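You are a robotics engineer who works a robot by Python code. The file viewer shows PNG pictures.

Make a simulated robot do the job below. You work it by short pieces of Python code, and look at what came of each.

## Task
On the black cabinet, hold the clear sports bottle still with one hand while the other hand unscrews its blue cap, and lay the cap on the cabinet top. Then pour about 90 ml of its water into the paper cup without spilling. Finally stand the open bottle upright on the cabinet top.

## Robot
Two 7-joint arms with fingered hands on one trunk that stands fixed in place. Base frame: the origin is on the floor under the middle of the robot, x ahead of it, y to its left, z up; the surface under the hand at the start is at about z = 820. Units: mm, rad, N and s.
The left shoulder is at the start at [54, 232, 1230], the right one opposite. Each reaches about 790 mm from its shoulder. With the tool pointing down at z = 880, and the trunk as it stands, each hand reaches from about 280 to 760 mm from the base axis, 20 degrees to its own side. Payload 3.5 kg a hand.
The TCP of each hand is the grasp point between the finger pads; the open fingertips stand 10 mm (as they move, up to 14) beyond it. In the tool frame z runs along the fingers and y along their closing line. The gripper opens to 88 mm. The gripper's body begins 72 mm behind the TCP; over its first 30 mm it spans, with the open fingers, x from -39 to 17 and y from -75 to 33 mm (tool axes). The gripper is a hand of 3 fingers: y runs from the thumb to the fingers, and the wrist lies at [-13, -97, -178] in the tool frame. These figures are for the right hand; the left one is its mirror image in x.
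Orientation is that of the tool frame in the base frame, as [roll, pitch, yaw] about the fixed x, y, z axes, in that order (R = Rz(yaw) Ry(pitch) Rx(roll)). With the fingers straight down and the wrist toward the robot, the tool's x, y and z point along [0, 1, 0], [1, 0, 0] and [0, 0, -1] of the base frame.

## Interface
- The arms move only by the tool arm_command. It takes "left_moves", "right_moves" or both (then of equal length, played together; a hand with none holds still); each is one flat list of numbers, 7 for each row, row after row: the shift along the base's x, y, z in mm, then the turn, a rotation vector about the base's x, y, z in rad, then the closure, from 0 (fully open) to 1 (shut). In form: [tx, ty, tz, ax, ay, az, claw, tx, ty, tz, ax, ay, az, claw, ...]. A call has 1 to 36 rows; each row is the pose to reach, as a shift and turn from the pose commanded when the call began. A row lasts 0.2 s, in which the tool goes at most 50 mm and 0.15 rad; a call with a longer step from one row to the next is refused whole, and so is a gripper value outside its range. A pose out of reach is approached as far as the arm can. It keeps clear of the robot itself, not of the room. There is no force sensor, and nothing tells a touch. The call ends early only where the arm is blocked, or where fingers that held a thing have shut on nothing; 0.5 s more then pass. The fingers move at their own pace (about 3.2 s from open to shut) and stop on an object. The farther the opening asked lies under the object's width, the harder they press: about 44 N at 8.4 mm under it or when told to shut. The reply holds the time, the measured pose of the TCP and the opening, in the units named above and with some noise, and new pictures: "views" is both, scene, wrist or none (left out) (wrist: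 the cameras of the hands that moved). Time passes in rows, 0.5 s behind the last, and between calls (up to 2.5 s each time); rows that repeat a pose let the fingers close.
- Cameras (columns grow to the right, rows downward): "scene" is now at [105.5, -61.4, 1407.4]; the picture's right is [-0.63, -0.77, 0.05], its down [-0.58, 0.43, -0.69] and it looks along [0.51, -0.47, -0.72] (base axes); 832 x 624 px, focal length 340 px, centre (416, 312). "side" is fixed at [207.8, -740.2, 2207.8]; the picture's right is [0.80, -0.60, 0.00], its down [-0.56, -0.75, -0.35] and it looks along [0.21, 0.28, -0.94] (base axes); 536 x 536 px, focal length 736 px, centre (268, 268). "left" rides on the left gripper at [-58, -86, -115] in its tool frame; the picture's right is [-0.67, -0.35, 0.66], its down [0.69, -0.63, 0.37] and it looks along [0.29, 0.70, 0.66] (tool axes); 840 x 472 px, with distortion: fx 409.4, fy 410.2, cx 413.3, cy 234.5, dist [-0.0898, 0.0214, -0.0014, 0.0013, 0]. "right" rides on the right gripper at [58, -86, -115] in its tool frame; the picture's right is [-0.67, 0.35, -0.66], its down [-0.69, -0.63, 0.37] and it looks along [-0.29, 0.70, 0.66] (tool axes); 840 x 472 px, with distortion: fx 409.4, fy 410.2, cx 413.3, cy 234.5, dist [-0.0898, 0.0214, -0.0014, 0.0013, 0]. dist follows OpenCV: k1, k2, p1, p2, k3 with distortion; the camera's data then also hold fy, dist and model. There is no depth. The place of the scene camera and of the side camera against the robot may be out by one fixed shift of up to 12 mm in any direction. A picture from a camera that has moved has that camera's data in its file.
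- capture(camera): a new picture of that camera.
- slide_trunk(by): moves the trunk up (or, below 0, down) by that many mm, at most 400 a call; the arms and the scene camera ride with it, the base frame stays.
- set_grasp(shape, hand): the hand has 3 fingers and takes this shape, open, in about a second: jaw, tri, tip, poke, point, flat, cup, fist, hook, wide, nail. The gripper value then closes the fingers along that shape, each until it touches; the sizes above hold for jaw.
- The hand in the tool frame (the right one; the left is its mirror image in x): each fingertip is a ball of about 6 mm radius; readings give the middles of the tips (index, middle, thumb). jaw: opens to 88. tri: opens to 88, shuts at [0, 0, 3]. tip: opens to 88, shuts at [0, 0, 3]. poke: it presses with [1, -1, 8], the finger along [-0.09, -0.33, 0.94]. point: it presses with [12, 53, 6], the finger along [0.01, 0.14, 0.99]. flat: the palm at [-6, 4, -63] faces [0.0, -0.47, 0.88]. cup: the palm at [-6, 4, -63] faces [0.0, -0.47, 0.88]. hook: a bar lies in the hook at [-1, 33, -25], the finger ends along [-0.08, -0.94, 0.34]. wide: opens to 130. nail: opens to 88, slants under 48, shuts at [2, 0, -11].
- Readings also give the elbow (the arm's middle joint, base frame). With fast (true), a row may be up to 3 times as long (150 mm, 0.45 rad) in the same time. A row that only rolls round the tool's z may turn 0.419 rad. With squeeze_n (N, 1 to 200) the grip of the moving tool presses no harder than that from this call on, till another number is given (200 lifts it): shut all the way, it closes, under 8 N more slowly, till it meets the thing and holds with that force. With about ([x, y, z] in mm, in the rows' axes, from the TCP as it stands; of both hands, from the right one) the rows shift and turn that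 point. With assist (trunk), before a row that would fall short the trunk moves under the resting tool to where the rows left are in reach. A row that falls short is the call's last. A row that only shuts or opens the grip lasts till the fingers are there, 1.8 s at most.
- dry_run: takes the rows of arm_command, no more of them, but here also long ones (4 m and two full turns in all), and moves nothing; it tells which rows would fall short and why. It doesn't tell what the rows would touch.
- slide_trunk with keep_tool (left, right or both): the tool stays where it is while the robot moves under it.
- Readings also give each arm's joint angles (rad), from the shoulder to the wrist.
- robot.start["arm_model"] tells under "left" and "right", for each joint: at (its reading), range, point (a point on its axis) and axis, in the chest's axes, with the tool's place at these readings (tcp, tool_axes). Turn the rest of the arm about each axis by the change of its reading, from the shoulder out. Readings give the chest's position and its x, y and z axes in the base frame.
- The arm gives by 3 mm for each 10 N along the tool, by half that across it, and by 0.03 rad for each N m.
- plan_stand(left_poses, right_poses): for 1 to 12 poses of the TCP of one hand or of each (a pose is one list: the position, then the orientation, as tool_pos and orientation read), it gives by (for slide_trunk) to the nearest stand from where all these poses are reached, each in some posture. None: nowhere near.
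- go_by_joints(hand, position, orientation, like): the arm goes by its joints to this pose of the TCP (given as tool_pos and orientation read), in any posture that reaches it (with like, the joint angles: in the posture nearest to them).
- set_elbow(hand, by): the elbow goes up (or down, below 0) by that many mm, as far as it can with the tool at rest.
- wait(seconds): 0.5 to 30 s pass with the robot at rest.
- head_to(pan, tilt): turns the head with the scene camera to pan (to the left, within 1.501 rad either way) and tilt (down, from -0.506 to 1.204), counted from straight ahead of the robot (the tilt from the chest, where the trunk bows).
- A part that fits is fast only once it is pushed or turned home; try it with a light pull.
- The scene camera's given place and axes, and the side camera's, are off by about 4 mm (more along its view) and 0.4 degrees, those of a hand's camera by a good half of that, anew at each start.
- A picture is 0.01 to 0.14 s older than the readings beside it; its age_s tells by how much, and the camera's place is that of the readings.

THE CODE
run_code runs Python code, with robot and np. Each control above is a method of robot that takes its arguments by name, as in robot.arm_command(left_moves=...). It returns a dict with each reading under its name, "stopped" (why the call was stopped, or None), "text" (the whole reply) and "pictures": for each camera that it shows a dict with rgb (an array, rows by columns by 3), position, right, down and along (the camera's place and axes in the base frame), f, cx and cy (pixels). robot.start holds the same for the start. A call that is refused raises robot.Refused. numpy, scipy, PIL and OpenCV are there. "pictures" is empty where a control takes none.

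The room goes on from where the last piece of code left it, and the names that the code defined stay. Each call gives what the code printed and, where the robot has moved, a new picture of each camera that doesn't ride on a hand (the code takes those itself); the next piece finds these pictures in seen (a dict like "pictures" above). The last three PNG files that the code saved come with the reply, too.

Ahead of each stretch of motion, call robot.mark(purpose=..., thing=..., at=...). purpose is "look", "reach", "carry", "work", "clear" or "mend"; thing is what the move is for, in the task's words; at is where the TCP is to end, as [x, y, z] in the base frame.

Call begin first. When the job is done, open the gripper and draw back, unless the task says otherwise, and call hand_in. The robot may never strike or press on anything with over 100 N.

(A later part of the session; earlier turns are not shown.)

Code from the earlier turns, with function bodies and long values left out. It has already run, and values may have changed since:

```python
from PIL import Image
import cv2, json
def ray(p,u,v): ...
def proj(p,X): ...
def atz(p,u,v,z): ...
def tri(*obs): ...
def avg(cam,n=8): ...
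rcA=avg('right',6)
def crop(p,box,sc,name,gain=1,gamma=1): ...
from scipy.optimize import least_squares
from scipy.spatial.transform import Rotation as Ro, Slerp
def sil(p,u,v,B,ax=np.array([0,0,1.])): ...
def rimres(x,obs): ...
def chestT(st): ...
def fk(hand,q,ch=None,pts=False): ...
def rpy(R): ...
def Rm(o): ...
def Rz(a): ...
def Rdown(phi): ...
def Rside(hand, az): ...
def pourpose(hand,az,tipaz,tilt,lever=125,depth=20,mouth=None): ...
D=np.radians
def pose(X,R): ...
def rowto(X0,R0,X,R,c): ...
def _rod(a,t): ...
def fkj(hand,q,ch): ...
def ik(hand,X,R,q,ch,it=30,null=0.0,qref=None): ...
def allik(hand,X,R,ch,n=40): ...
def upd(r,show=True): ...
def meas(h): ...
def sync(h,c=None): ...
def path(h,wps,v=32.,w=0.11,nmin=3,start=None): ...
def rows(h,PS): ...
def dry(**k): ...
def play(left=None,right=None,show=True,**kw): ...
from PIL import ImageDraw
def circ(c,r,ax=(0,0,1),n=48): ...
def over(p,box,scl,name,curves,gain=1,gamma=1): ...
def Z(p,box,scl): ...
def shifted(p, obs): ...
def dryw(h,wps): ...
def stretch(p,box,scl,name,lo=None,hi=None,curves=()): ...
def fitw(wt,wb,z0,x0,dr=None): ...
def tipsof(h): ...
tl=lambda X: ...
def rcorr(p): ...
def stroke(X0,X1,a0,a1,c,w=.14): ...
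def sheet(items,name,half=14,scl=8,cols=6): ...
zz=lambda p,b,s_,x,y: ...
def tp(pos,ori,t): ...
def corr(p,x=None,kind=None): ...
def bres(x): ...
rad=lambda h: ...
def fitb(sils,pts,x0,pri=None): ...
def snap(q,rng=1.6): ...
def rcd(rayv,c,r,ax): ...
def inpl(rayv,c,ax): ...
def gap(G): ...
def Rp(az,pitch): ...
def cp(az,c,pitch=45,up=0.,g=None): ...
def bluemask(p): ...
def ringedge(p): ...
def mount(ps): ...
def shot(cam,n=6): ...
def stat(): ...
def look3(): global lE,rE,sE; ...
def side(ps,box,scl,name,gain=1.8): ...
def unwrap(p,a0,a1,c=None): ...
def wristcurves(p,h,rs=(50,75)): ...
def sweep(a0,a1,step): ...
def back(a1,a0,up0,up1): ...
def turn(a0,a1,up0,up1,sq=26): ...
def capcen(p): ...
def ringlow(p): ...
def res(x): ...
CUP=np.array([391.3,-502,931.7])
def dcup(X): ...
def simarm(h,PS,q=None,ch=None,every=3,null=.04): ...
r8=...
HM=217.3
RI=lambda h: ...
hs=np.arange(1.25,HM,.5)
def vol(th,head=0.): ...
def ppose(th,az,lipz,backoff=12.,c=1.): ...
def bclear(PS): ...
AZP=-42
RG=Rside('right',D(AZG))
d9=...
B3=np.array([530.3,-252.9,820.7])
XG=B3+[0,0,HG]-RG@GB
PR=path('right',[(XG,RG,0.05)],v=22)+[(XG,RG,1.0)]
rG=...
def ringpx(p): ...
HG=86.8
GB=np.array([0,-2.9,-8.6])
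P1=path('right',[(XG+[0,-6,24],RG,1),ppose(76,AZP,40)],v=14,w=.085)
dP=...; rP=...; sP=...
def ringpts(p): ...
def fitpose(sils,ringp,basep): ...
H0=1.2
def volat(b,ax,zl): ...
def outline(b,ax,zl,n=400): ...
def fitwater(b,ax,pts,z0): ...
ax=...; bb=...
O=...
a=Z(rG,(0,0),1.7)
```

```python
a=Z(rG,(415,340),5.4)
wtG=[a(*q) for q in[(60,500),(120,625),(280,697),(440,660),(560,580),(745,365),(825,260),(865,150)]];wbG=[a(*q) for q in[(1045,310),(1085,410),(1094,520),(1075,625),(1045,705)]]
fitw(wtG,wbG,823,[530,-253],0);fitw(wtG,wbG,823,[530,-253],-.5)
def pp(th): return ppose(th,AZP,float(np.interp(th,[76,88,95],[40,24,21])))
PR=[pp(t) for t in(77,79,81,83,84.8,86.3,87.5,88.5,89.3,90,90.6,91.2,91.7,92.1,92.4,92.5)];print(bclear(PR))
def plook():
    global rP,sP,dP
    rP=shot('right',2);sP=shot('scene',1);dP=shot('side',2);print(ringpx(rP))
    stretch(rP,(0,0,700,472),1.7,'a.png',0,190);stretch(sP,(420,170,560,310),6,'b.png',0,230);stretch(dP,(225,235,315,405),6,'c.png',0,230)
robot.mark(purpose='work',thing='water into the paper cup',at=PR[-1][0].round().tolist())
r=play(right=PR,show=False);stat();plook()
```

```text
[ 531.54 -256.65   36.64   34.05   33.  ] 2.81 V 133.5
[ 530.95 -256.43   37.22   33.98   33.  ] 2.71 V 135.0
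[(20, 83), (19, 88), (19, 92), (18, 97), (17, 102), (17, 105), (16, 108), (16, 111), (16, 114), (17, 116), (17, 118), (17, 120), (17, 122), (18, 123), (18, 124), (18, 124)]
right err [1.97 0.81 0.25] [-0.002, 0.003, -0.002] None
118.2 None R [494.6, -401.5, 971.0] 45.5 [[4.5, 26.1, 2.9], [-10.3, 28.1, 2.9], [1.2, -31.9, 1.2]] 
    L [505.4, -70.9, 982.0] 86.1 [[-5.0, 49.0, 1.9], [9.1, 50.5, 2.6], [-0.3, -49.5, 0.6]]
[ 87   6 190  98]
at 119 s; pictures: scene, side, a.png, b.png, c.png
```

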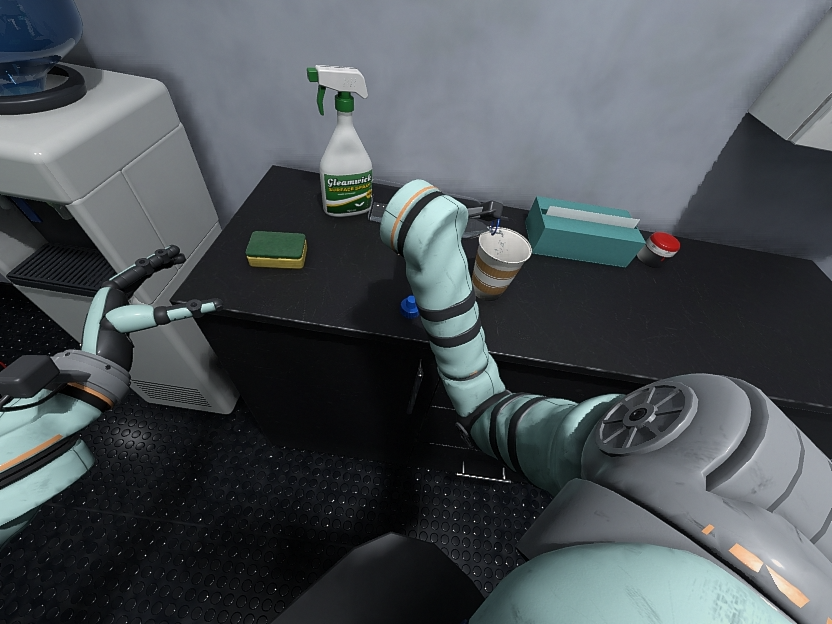

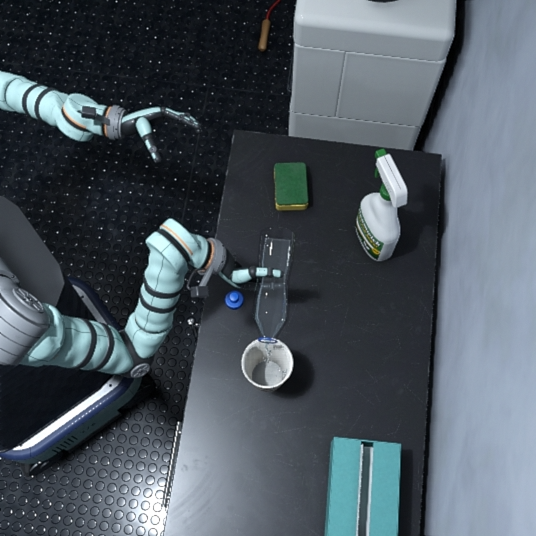

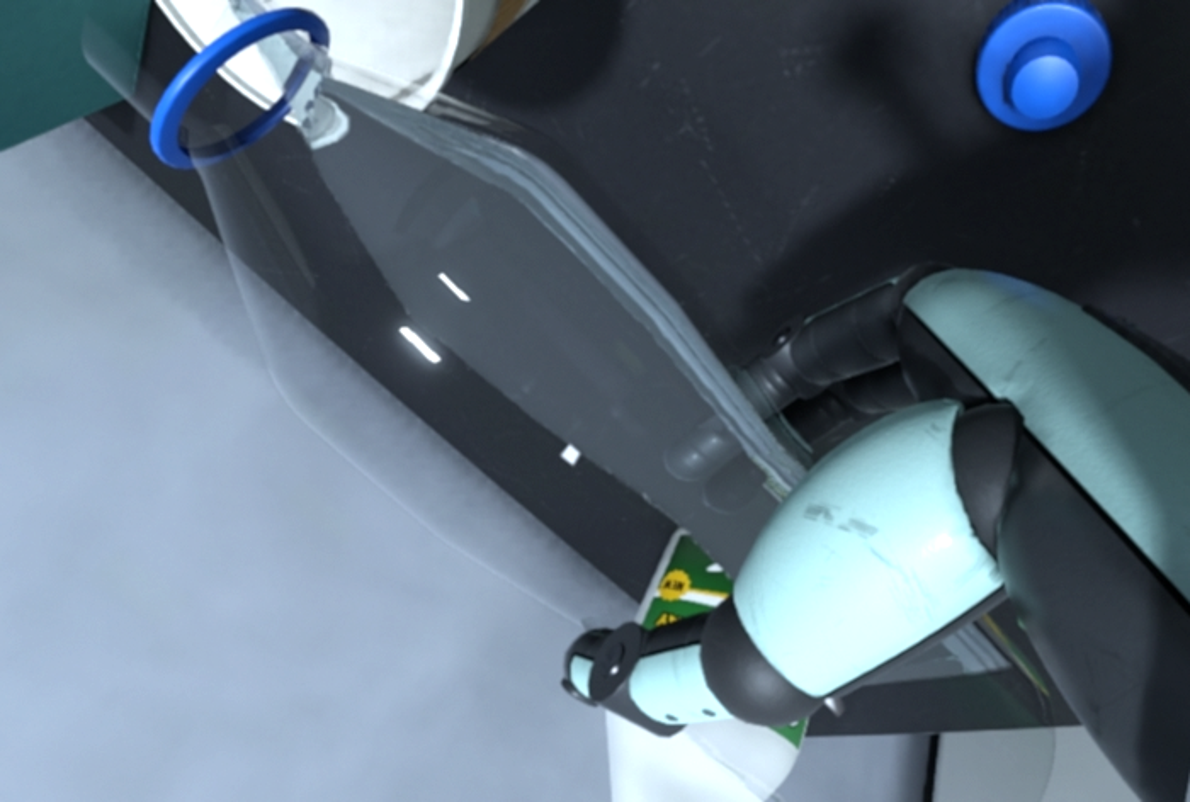

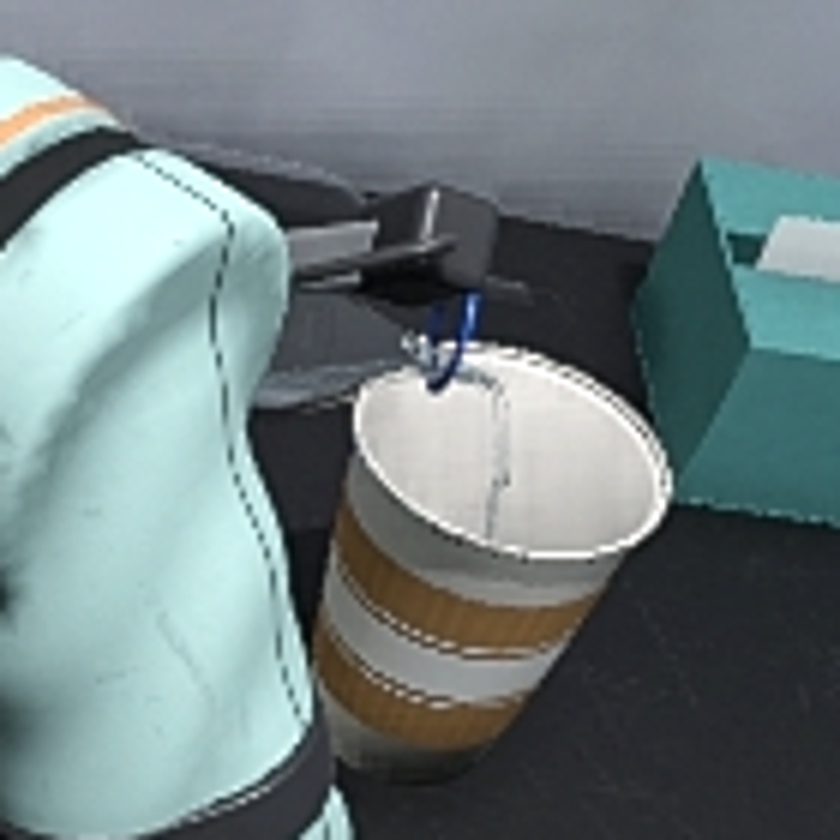

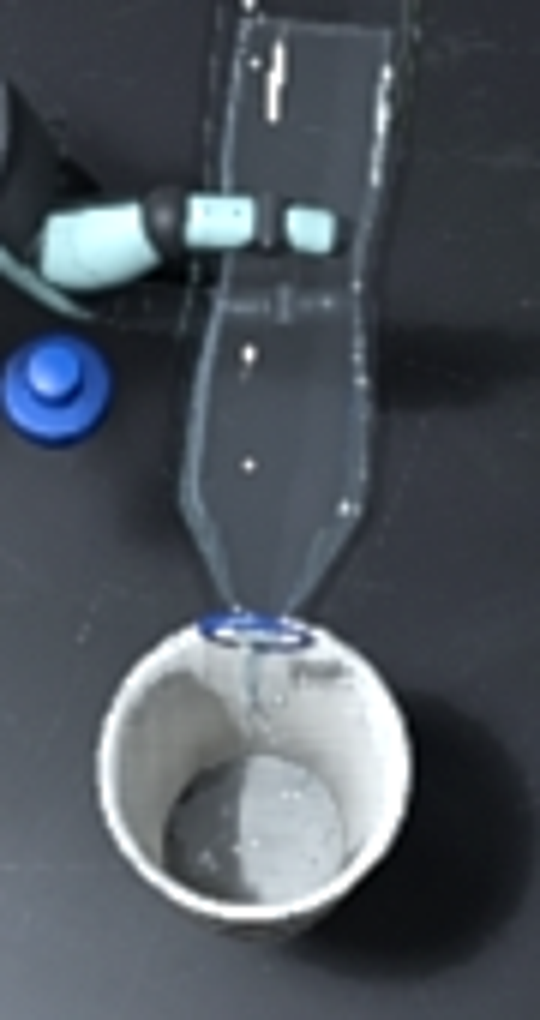

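```python
a=Z(rP,(0,0),1.7)
bb,ax=fitpose([a(*q) for q in[(88,60),(228,258),(270,370),(300,417),(440,535),(570,612),(545,160),(690,318),(740,378)]],ringpts(rP),[a(*q) for q in[(1050,712),(1053,760),(1042,795)]])
O=fitwater(bb,ax,[a(*q) for q in[(315,160),(360,245),(400,312),(460,372),(540,427),(630,485),(690,535),(900,682),(990,670)]],bb[2]-20)
a=Z(rG,(415,340),5.4)
for pts in([(60,500),(120,625),(280,697),(440,660),(560,580),(680,455),(755,310),(790,185)],[(60,500),(120,625),(280,697),(440,660),(560,580)],[(60,500),(120,625),(465,700),(570,580),(680,455),(825,260),(865,150)]):
    fitw([a(*q) for q in pts],wbG,823,[530,-253],0)
r=robot.wait(seconds=0.5);upd(r,False);stat();plook()
```

```text
pose [5.24 1.29 2.09 5.53 5.14] 0.52
level [956.03   1.93] rms 0.91 tilt cam 95.46 tilt water 93.52 V 105.5
[ 529.51 -253.72   39.42   32.03   33.  ] 0.3 V 127.0
[ 529.55 -253.77   39.37   32.06   33.  ] 0.29 V 127.1
[ 531.47 -255.84   36.25   33.97   33.  ] 2.72 V 131.5
122.4 None R [494.6, -401.5, 970.9] 45.5 [[4.5, 26.1, 2.9], [-10.3, 28.1, 2.9], [1.2, -31.9, 1.2]] 
    L [505.4, -70.9, 982.1] 86.1 [[-5.0, 49.0, 1.9], [9.1, 50.5, 2.6], [-0.3, -49.5, 0.6]]
[ 87   6 189  98]
at 123 s; pictures: scene, side, a.png, b.png, c.png
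```

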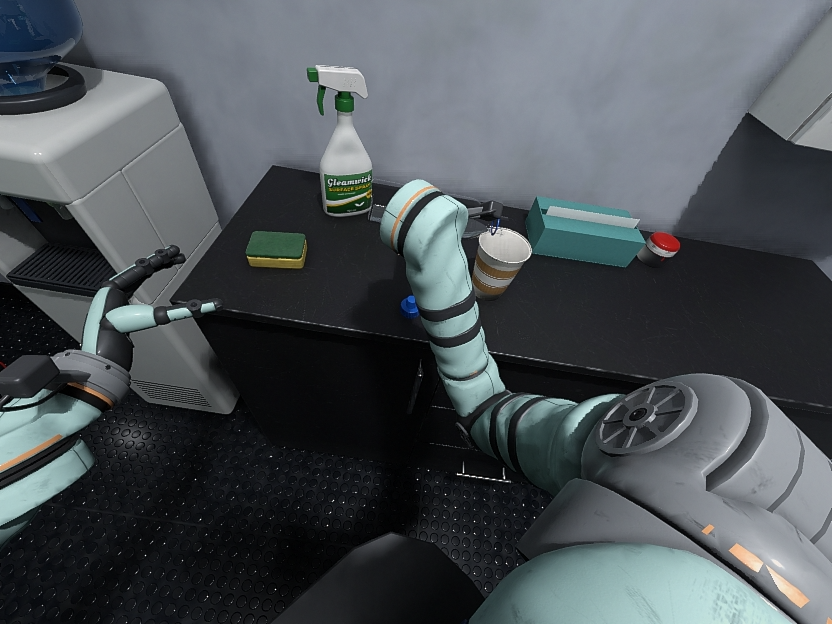

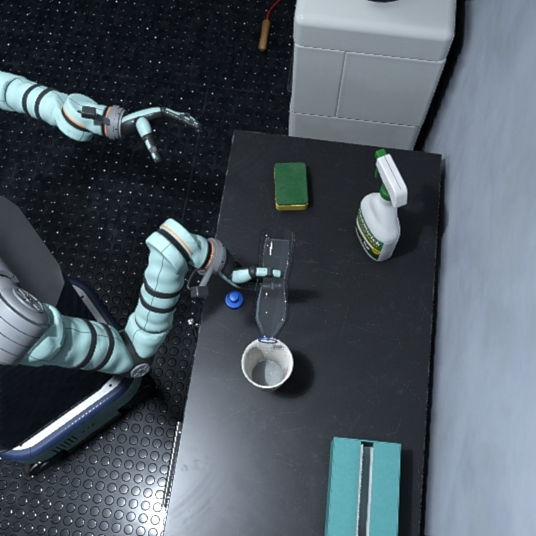

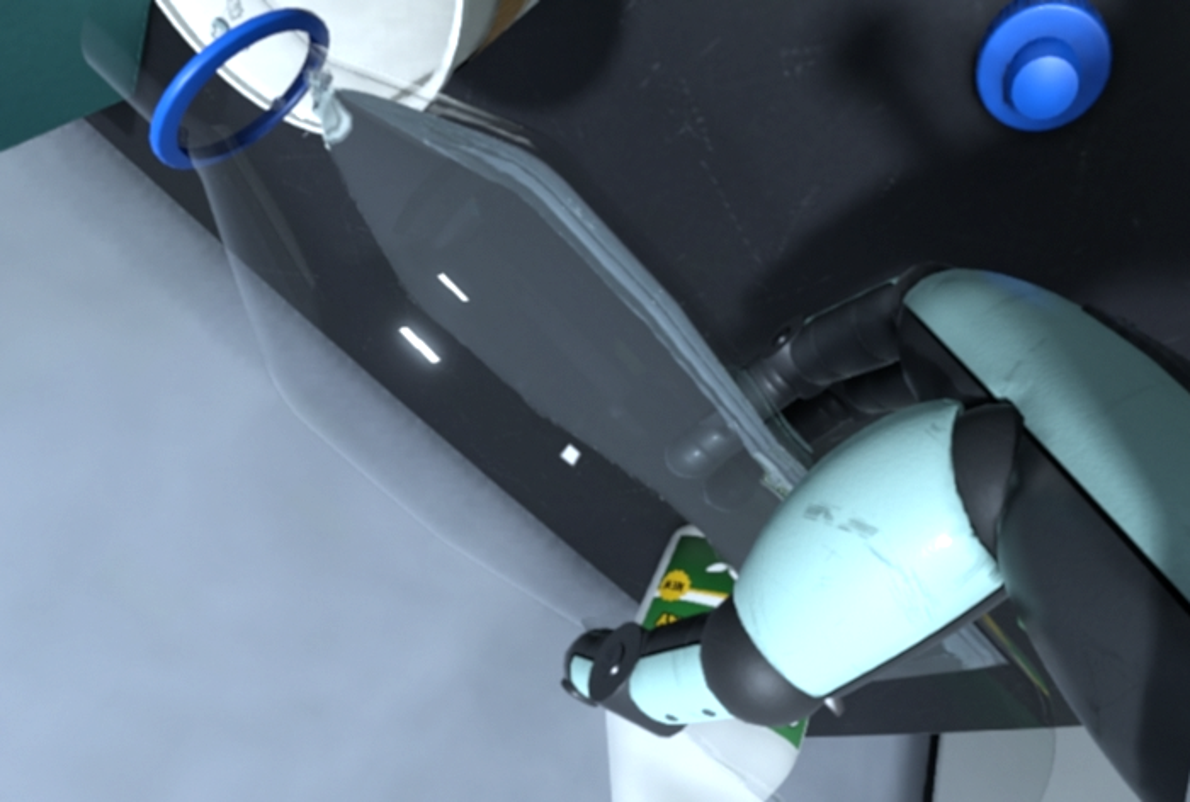

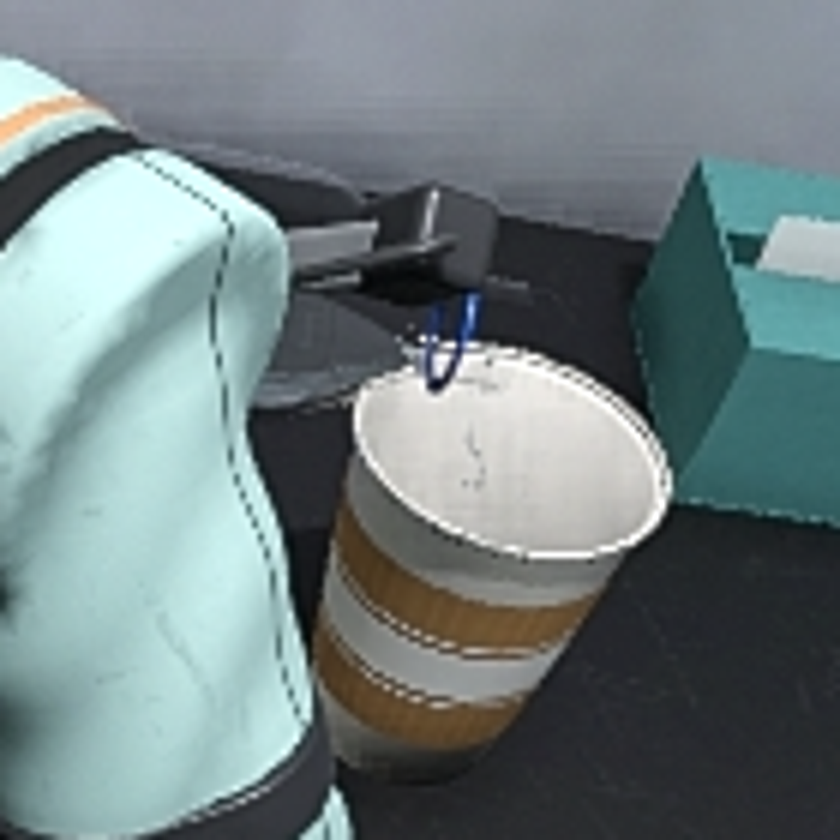

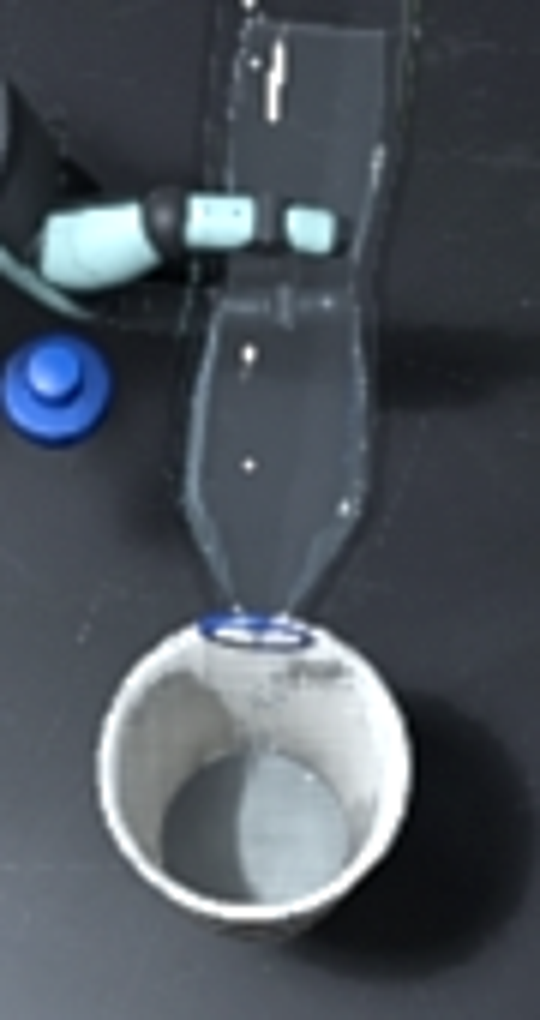

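```python
a=Z(rP,(0,0),1.7)
SIL=[(88,60),(228,258),(270,370),(300,417),(440,535),(570,612),(545,160),(690,318),(740,378)]
RNG=[(150,135),(165,92),(205,50),(255,18),(295,8),(322,18),(328,42),(160,160),(185,168)];BAS=[(1050,712),(1053,760),(1042,795)]
bb,ax=fitpose([a(*q) for q in SIL],[snap(a(*q)) for q in RNG],[a(*q) for q in BAS])
O=fitwater(bb,ax,[a(*q) for q in[(335,160),(365,228),(405,290),(470,357),(540,412),(630,472),(695,525),(900,677),(990,665)]],bb[2]-20)
print('lip z',(bb+HM*ax)[2]-13.6)
stretch(rP,(130,0,700,440),2.1,'a.png',20,150,[O,circ(bb+ax,32.8,ax)])
```

```text
pose [5.19 1.55 2.41 5.64 5.74] 0.6
level [953.24   2.49] rms 0.54 tilt cam 95.46 tilt water 92.97 V 81.5
lip z 946.042463342246
at 123 s; pictures: a.png
```

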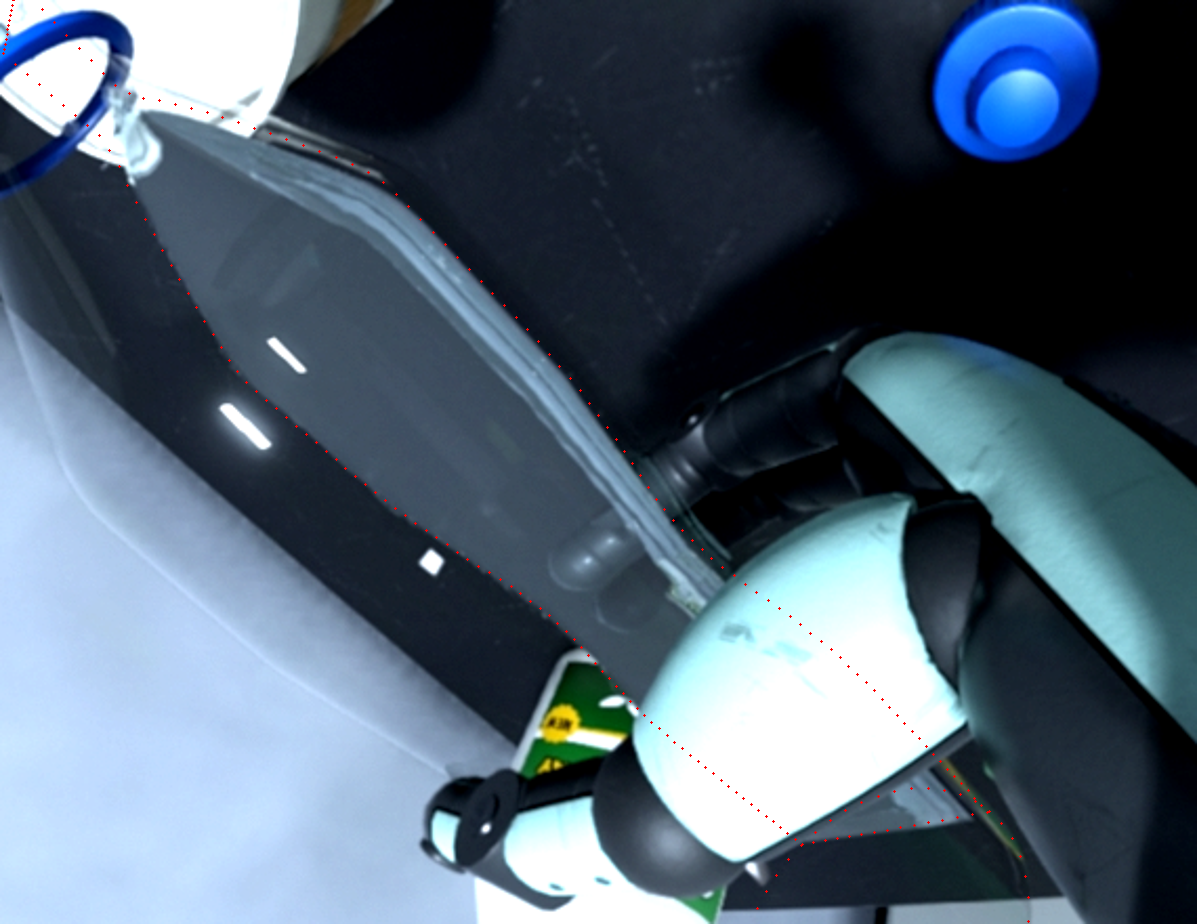

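```python
def fitpose(sils,ringp,basep):
    X,R=meas('right');b0=X+R@GB-HG*R[:,0];RS=[ray(*q) for q in ringp];BS=[ray(*q) for q in basep]
    def un(x): ax=R@[1,x[3]/100,x[4]/100];ax/=np.linalg.norm(ax);return b0+HG*R[:,0]+R@x[:3]-HG*ax,ax
    def res(x):
        b,ax=un(x);o=[]
        for q in sils: r_,h=sil(*q,b,ax);o.append(abs(r_)-rad(h))
        return np.r_[o,[(rcd(q,b+200.5*ax,16.2,ax)-1.5) for q in RS],[.3*(inpl(q,b,ax)-32.8) for q in BS],(x[0]-1.8)*1,(x[2]-.3)*5,(x[4]-.5)*5]
    f=least_squares(res,[1.8,.2,.3,1,.5],diff_step=1e-2);print('pose',f.x,np.sqrt(np.mean(f.fun**2)).round(2));return un(f.x)
bb,ax=fitpose([a(*q) for q in SIL],[snap(a(*q)) for q in RNG],[a(*q) for q in BAS])
O=fitwater(bb,ax,[a(*q) for q in[(335,160),(365,228),(405,290),(470,357),(540,412),(630,472),(695,525),(900,677),(990,665),(345,90),(400,110)]],bb[2]-20)
print('lip z',(bb+HM*ax)[2]-13.6)
stretch(rP,(130,0,700,440),2.1,'a.png',20,150,[O,circ(bb+ax,32.8,ax)])
stretch(dP,(235,225,305,400),6,'b.png',20,150,[O])
```

```text
pose [1.59 0.16 0.45 2.36 0.55] 1.01
level [955.03   0.47] rms 1.32 tilt cam 93.58 tilt water 93.11 V 79.8
lip z 951.8230322125678
at 123 s; pictures: a.png, b.png
```

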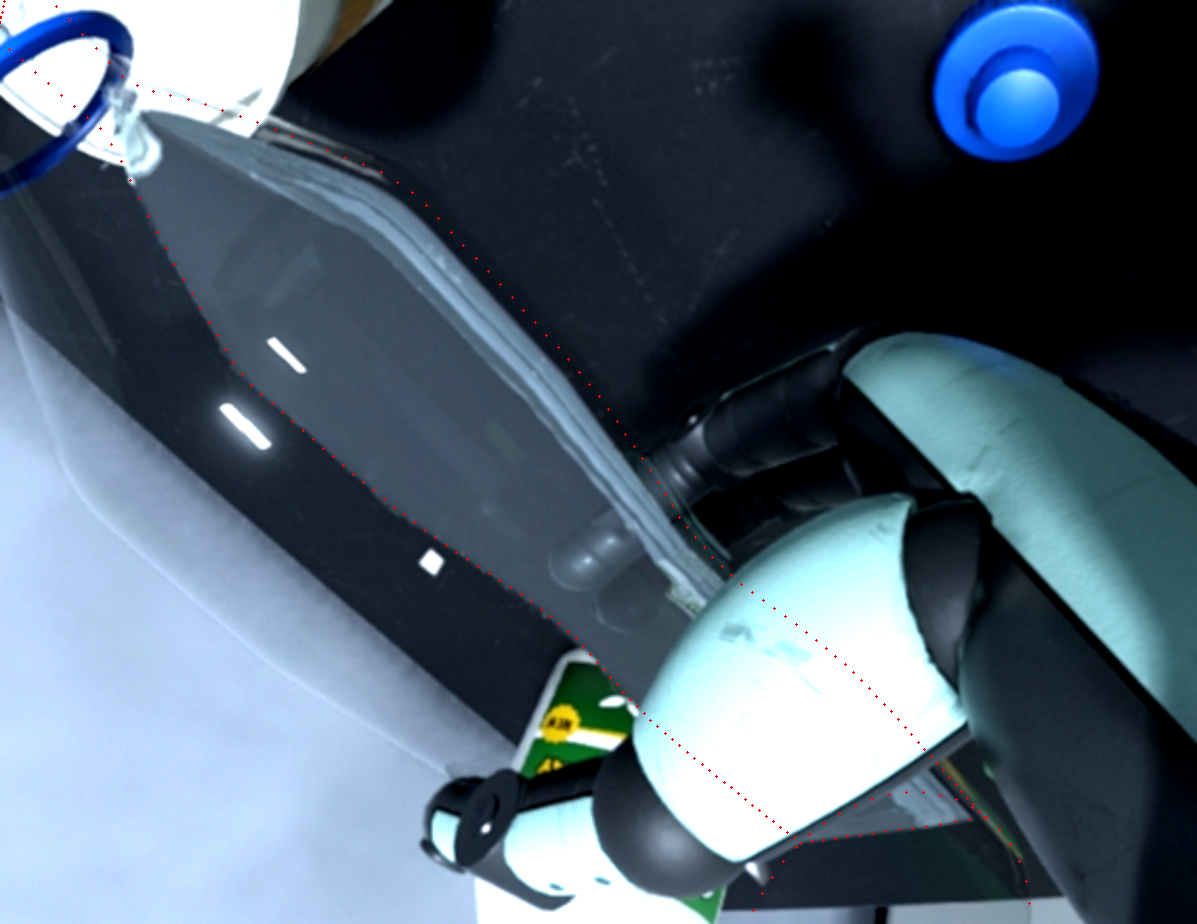

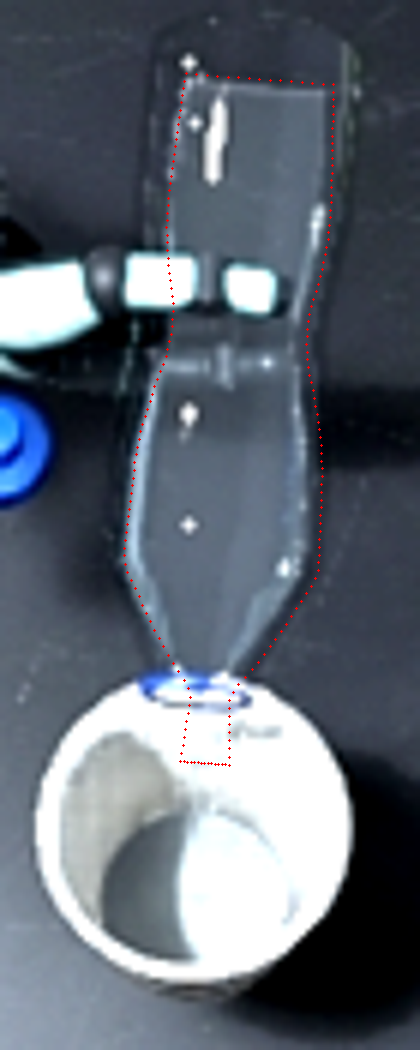

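```python
def vsill(th,head=0.,wall=.9):
    t=D(th-90);r_=rad(hs)-wall;y=-(14.3-wall)+head-(197-hs)*np.tan(t);d=np.clip(-y/r_,-1,1);k=hs<197
    w=2*r_*np.sqrt(1-d*d);return round(float(np.sum((r_**2*(np.arccos(d)-d*np.sqrt(1-d*d)))[k])*.5/1000),1),round(float(w[0]),1),round(float(np.interp(40,hs,w)),1),round(float(np.interp(85,hs,w)),1),float(hs[w>0].min())
for t in(93,93.5,94,94.5,95,95.3,95.6,96,96.5,97): print(t,vsill(t),vsill(t,.7))
r=play(right=[pp(t) for t in(92.8,93.1,93.4,93.6,93.8)],show=False)
r=robot.wait(seconds=3);upd(r,False);stat();print(np.degrees(np.arccos(meas('right')[1][2,0])))
def plook():
    global rP,sP,dP
    rP=shot('right',2);sP=shot('scene',1);dP=shot('side',3);print(ringpx(rP))
    stretch(rP,(0,0,700,472),1.7,'a.png',0,190);stretch(sP,(420,170,560,310),5,'b.png',0,230);stretch(dP,(235,225,305,400),6,'c.png',20,150)
plook()
```

```text
93 (70.0, 43.7, 47.7, 38.7, 1.25) (76.2, 45.2, 48.9, 40.1, 1.25)
93.5 (62.5, 39.7, 45.1, 36.7, 1.25) (68.5, 41.4, 46.4, 38.1, 1.25)
94 (55.3, 34.8, 42.1, 34.4, 1.25) (61.1, 36.9, 43.6, 36.0, 1.25)
94.5 (48.6, 28.8, 38.6, 31.8, 1.25) (54.1, 31.4, 40.4, 33.6, 1.25)
95 (42.5, 20.5, 34.7, 28.8, 1.25) (47.6, 24.3, 36.8, 31.0, 1.25)
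95.3 (39.1, 12.8, 31.9, 26.8, 1.25) (44.0, 18.4, 34.2, 29.2, 1.25)
95.6 (36.0, 0.0, 28.8, 24.6, 5.75) (40.7, 8.9, 31.4, 27.2, 1.25)
96 (32.5, 0.0, 23.9, 21.2, 18.25) (36.7, 0.0, 27.1, 24.3, 11.75)
96.5 (28.9, 0.0, 15.2, 15.7, 32.25) (32.6, 0.0, 20.1, 19.8, 26.25)
97 (26.1, 0.0, 0.0, 5.9, 46.25) (29.3, 0.0, 7.5, 13.6, 38.25)
right err [ 1.45  1.23 -0.04] [0.004, 0.003, -0.001] None
130.5 None R [493.8, -401.5, 973.1] 45.5 [[4.5, 26.1, 2.9], [-10.3, 28.1, 2.9], [1.2, -31.9, 1.2]] 
    L [505.4, -70.9, 982.1] 86.1 [[-5.0, 49.0, 1.9], [9.1, 50.5, 2.6], [-0.3, -49.5, 0.6]]
93.83881722737652
[ 87   6 189  98]
at 132 s; pictures: scene, side, a.png, b.png, c.png
```

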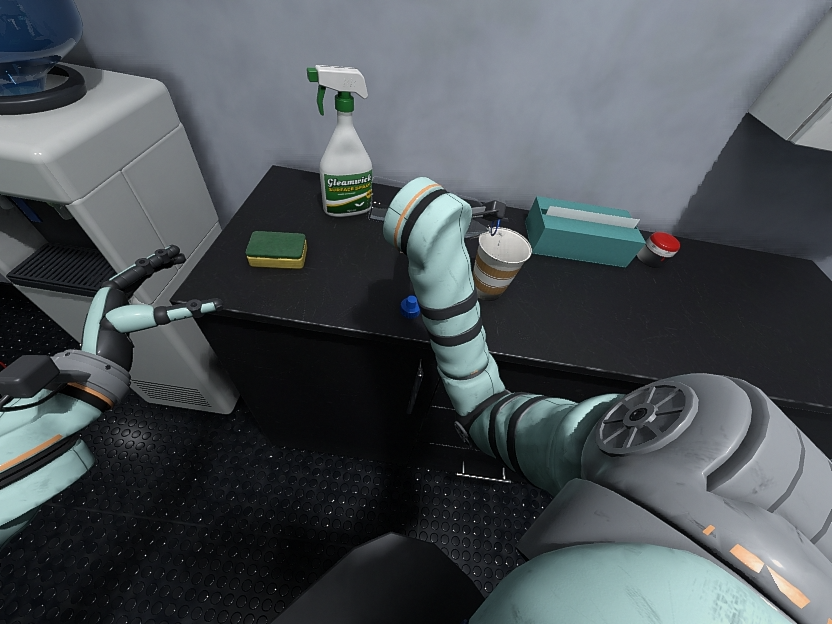

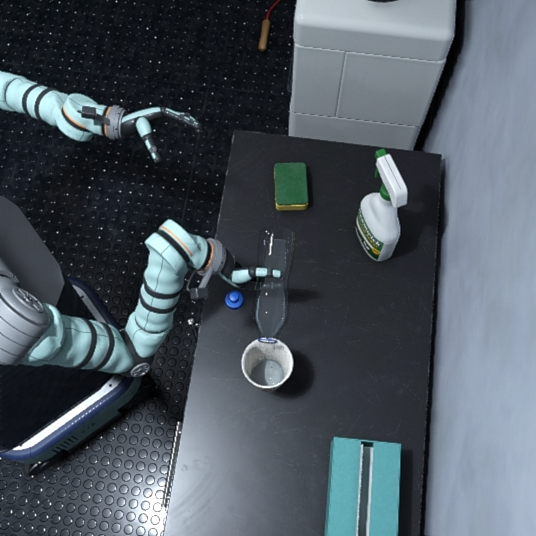

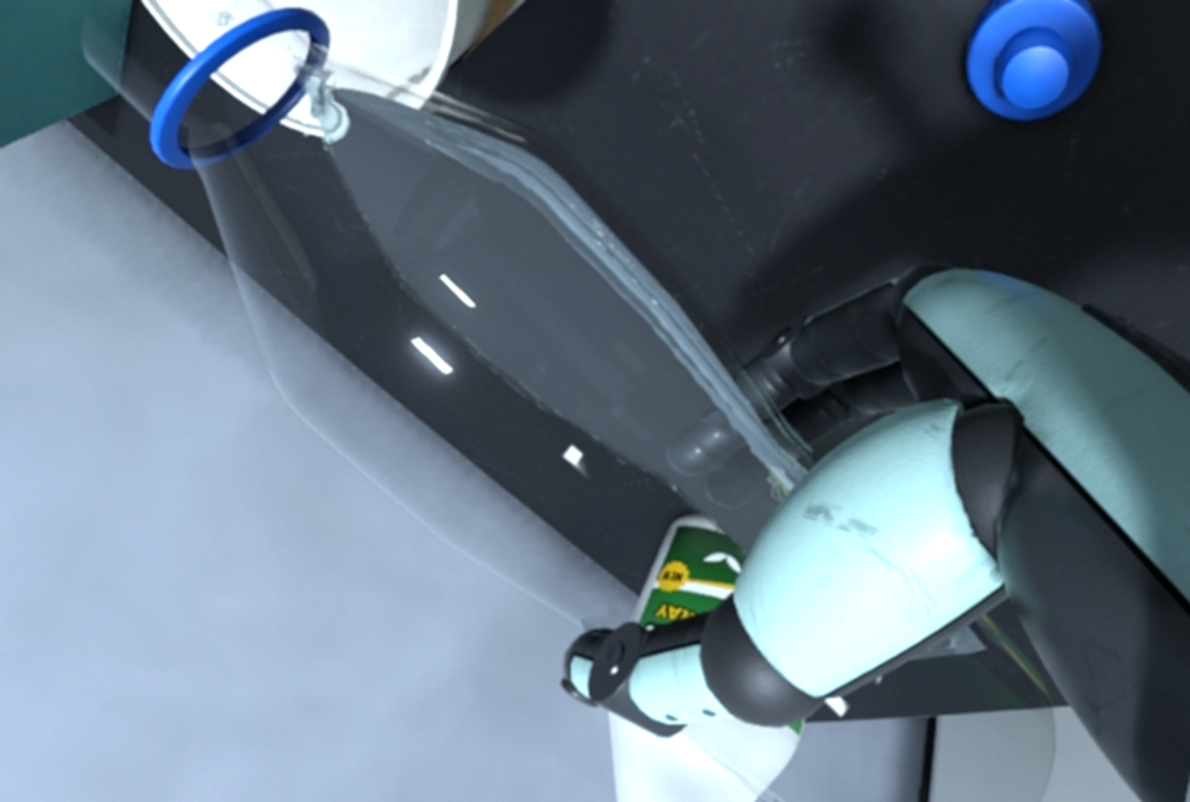

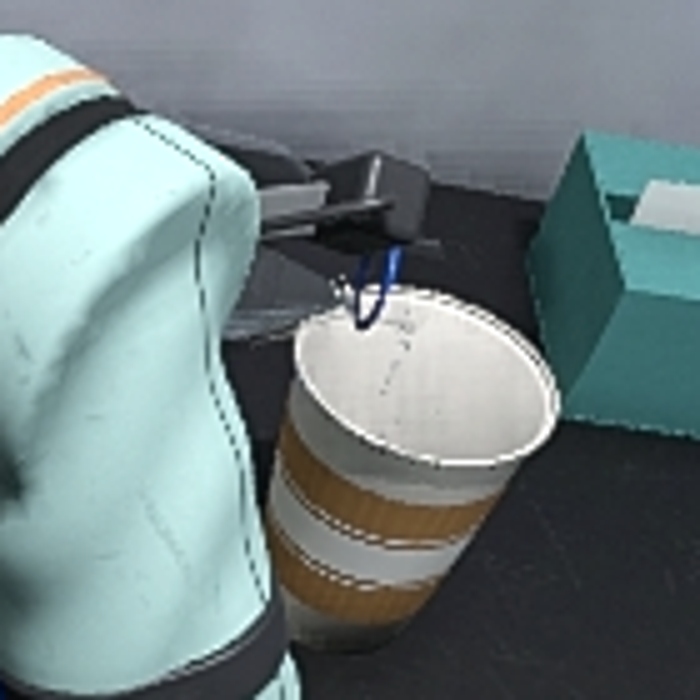

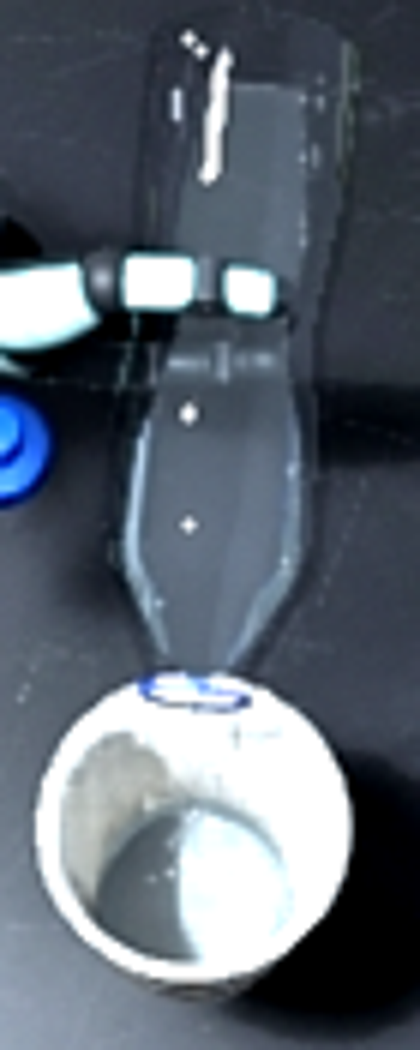

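```python
dQ=shot('side',8)
box=(238,334,298,394)
A_=d9['rgb'][334:394,238:298].astype(float);B_=dQ['rgb'][334:394,238:298].astype(float)
g=np.median(B_[A_>120])/np.median(A_[A_>120]);print(g)
ims=[np.clip(A_*1.2,0,255),np.clip(B_*1.2/g,0,255),np.clip(128+(B_/g-A_)*4,0,255)]
W=Image.new('RGB',(1440,480))
for k,i in enumerate(ims):
    im=Image.fromarray(i.astype(np.uint8)).resize((480,480),Image.BICUBIC);W.paste(im,(480*k,0))
W.save('a.png')
stretch(dQ,(235,225,305,400),6,'c.png',20,150)
# the cup's wall and floor from the start pictures
rA_=corr(rcA);a=Z(rA_,(200,330),5)
fl=[a(*q) for q in[(200,345),(250,365),(288,410),(297,470),(280,530),(240,580),(200,598)]]
for z in(820,824,828,832): 
    Q=np.array([atz(*q,z)[:2] for q in fl]);print(z,np.linalg.norm(Q-CUP[:2],axis=1))
a=Z(r8,(0,0),1.9);print([np.round(sil(*a(*q),np.r_[CUP[:2],820]),1) for q in[(875,5),(915,115),(975,245),(1003,305),(1135,303)]])
```

```text
0.8947368421052632
820 [31.66 31.77 31.96 30.95 29.93 29.22 27.77]
824 [31.19 30.75 30.52 29.37 28.51 28.25 27.25]
828 [30.78 29.78 29.09 27.79 27.11 27.33 26.8 ]
832 [30.43 28.85 27.68 26.21 25.72 26.46 26.41]
[array([-40.4,  94.6]), array([-38.8,  63.8]), array([-32.8,  20.4]), array([-29.4,  -2.4]), array([ 10. , -13.9])]
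at 136 s; pictures: a.png, c.png
```

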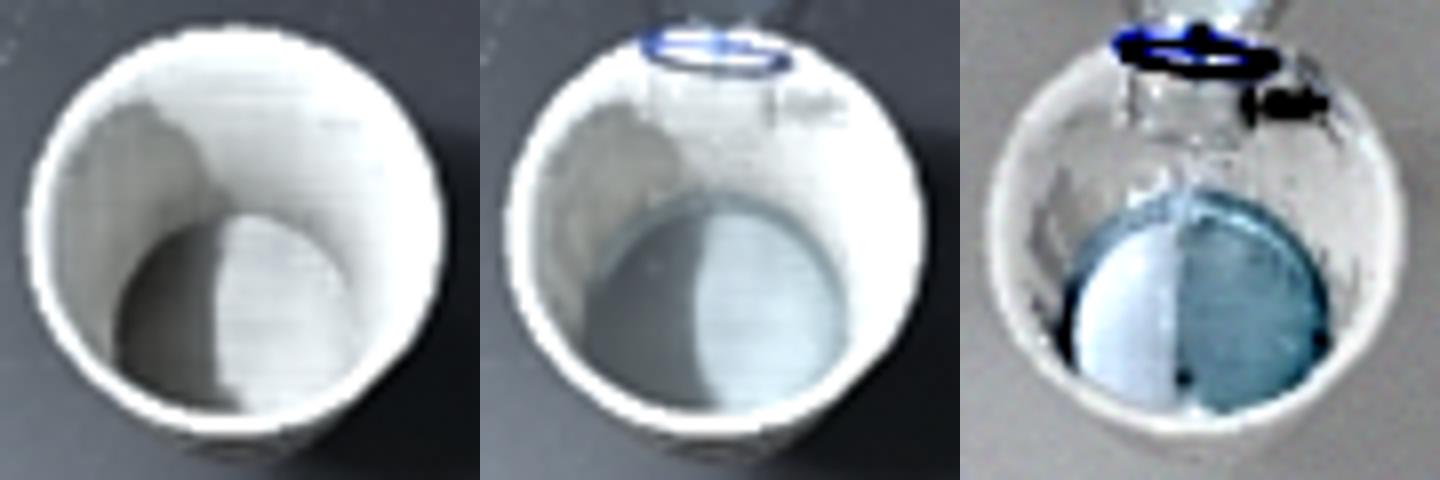

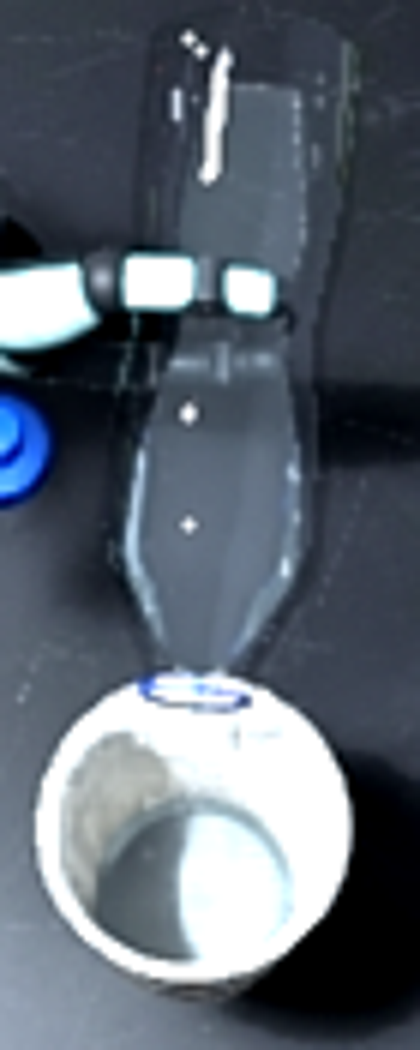

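```python
dQ=shot('side',16);rQ=shot('right',10);sQ=shot('scene',8)
r=robot.wait(seconds=.5);upd(r,False)
a=Z(rQ,(0,0),1.7)
bb,ax=fitpose([a(*q) for q in SIL],[snap(a(*q)) for q in RNG],[a(*q) for q in BAS]);print(np.degrees(np.arccos(ax[2])))
e=np.cross(ax,[0,0,1]);e/=np.linalg.norm(e);dh=np.r_[ax[:2],0]/np.hypot(*ax[:2]);zl=(bb+197*ax)[2]-13.6
def rect(p,z,k=5):
    H_,W_=np.meshgrid(np.arange(-15,225,1/k),np.arange(-45,45,1/k));X=np.r_[bb[:2],z]+H_[...,None]*dh+W_[...,None]*e
    uv=proj(p,X.reshape(-1,3)).reshape(*H_.shape,2).astype(np.float32);return cv2.remap(p['rgb'],uv[...,0],uv[...,1],cv2.INTER_CUBIC).astype(float)
O=outline(bb,ax,zl,70);print(zl,volat(bb,ax,zl))
ims=[]
for p,lo,hi in((dQ,30,110),(rQ,20,110)):
    im=Image.fromarray((np.clip((rect(p,zl)-lo)/(hi-lo),0,1)*255).astype(np.uint8));d=ImageDraw.Draw(im)
    for X in O:
        u=((X-bb)@dh+15)*5;v=((X-bb)@e+45)*5;d.ellipse([u-1,v-1,u+1,v+1],fill=(255,0,0))
    ims.append(np.array(im))
Image.fromarray(np.vstack(ims)).save('a.png')
def silcurve(p,b,ax):
    o=[]
    for h in np.arange(0,218,4.):
        c=b+h*ax;v=p['position']-c;v-=ax*(v@ax);L_=np.linalg.norm(v);v/=L_;n=np.cross(ax,v);r_=rad(h);sl=(rad(h+1)-rad(h-1))/2
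        ca=np.clip((r_+sl*((p['position']-c)@ax))/L_,-1,1);sa=np.sqrt(1-ca*ca);o+=[c+r_*(ca*v+sa*n),c+r_*(ca*v-sa*n)]
    return np.array(o)
stretch(rQ,(30,0,500,400),2.6,'b.png',20,170,[silcurve(rQ,bb,ax),circ(bb+200.5*ax,16.2,ax)])
```

```text
pose [1.59 0.15 0.45 2.39 0.55] 1.01
95.20816194284207
952.1744036596393 40.73117184637546
at 145 s; pictures: scene, side, a.png, b.png
```

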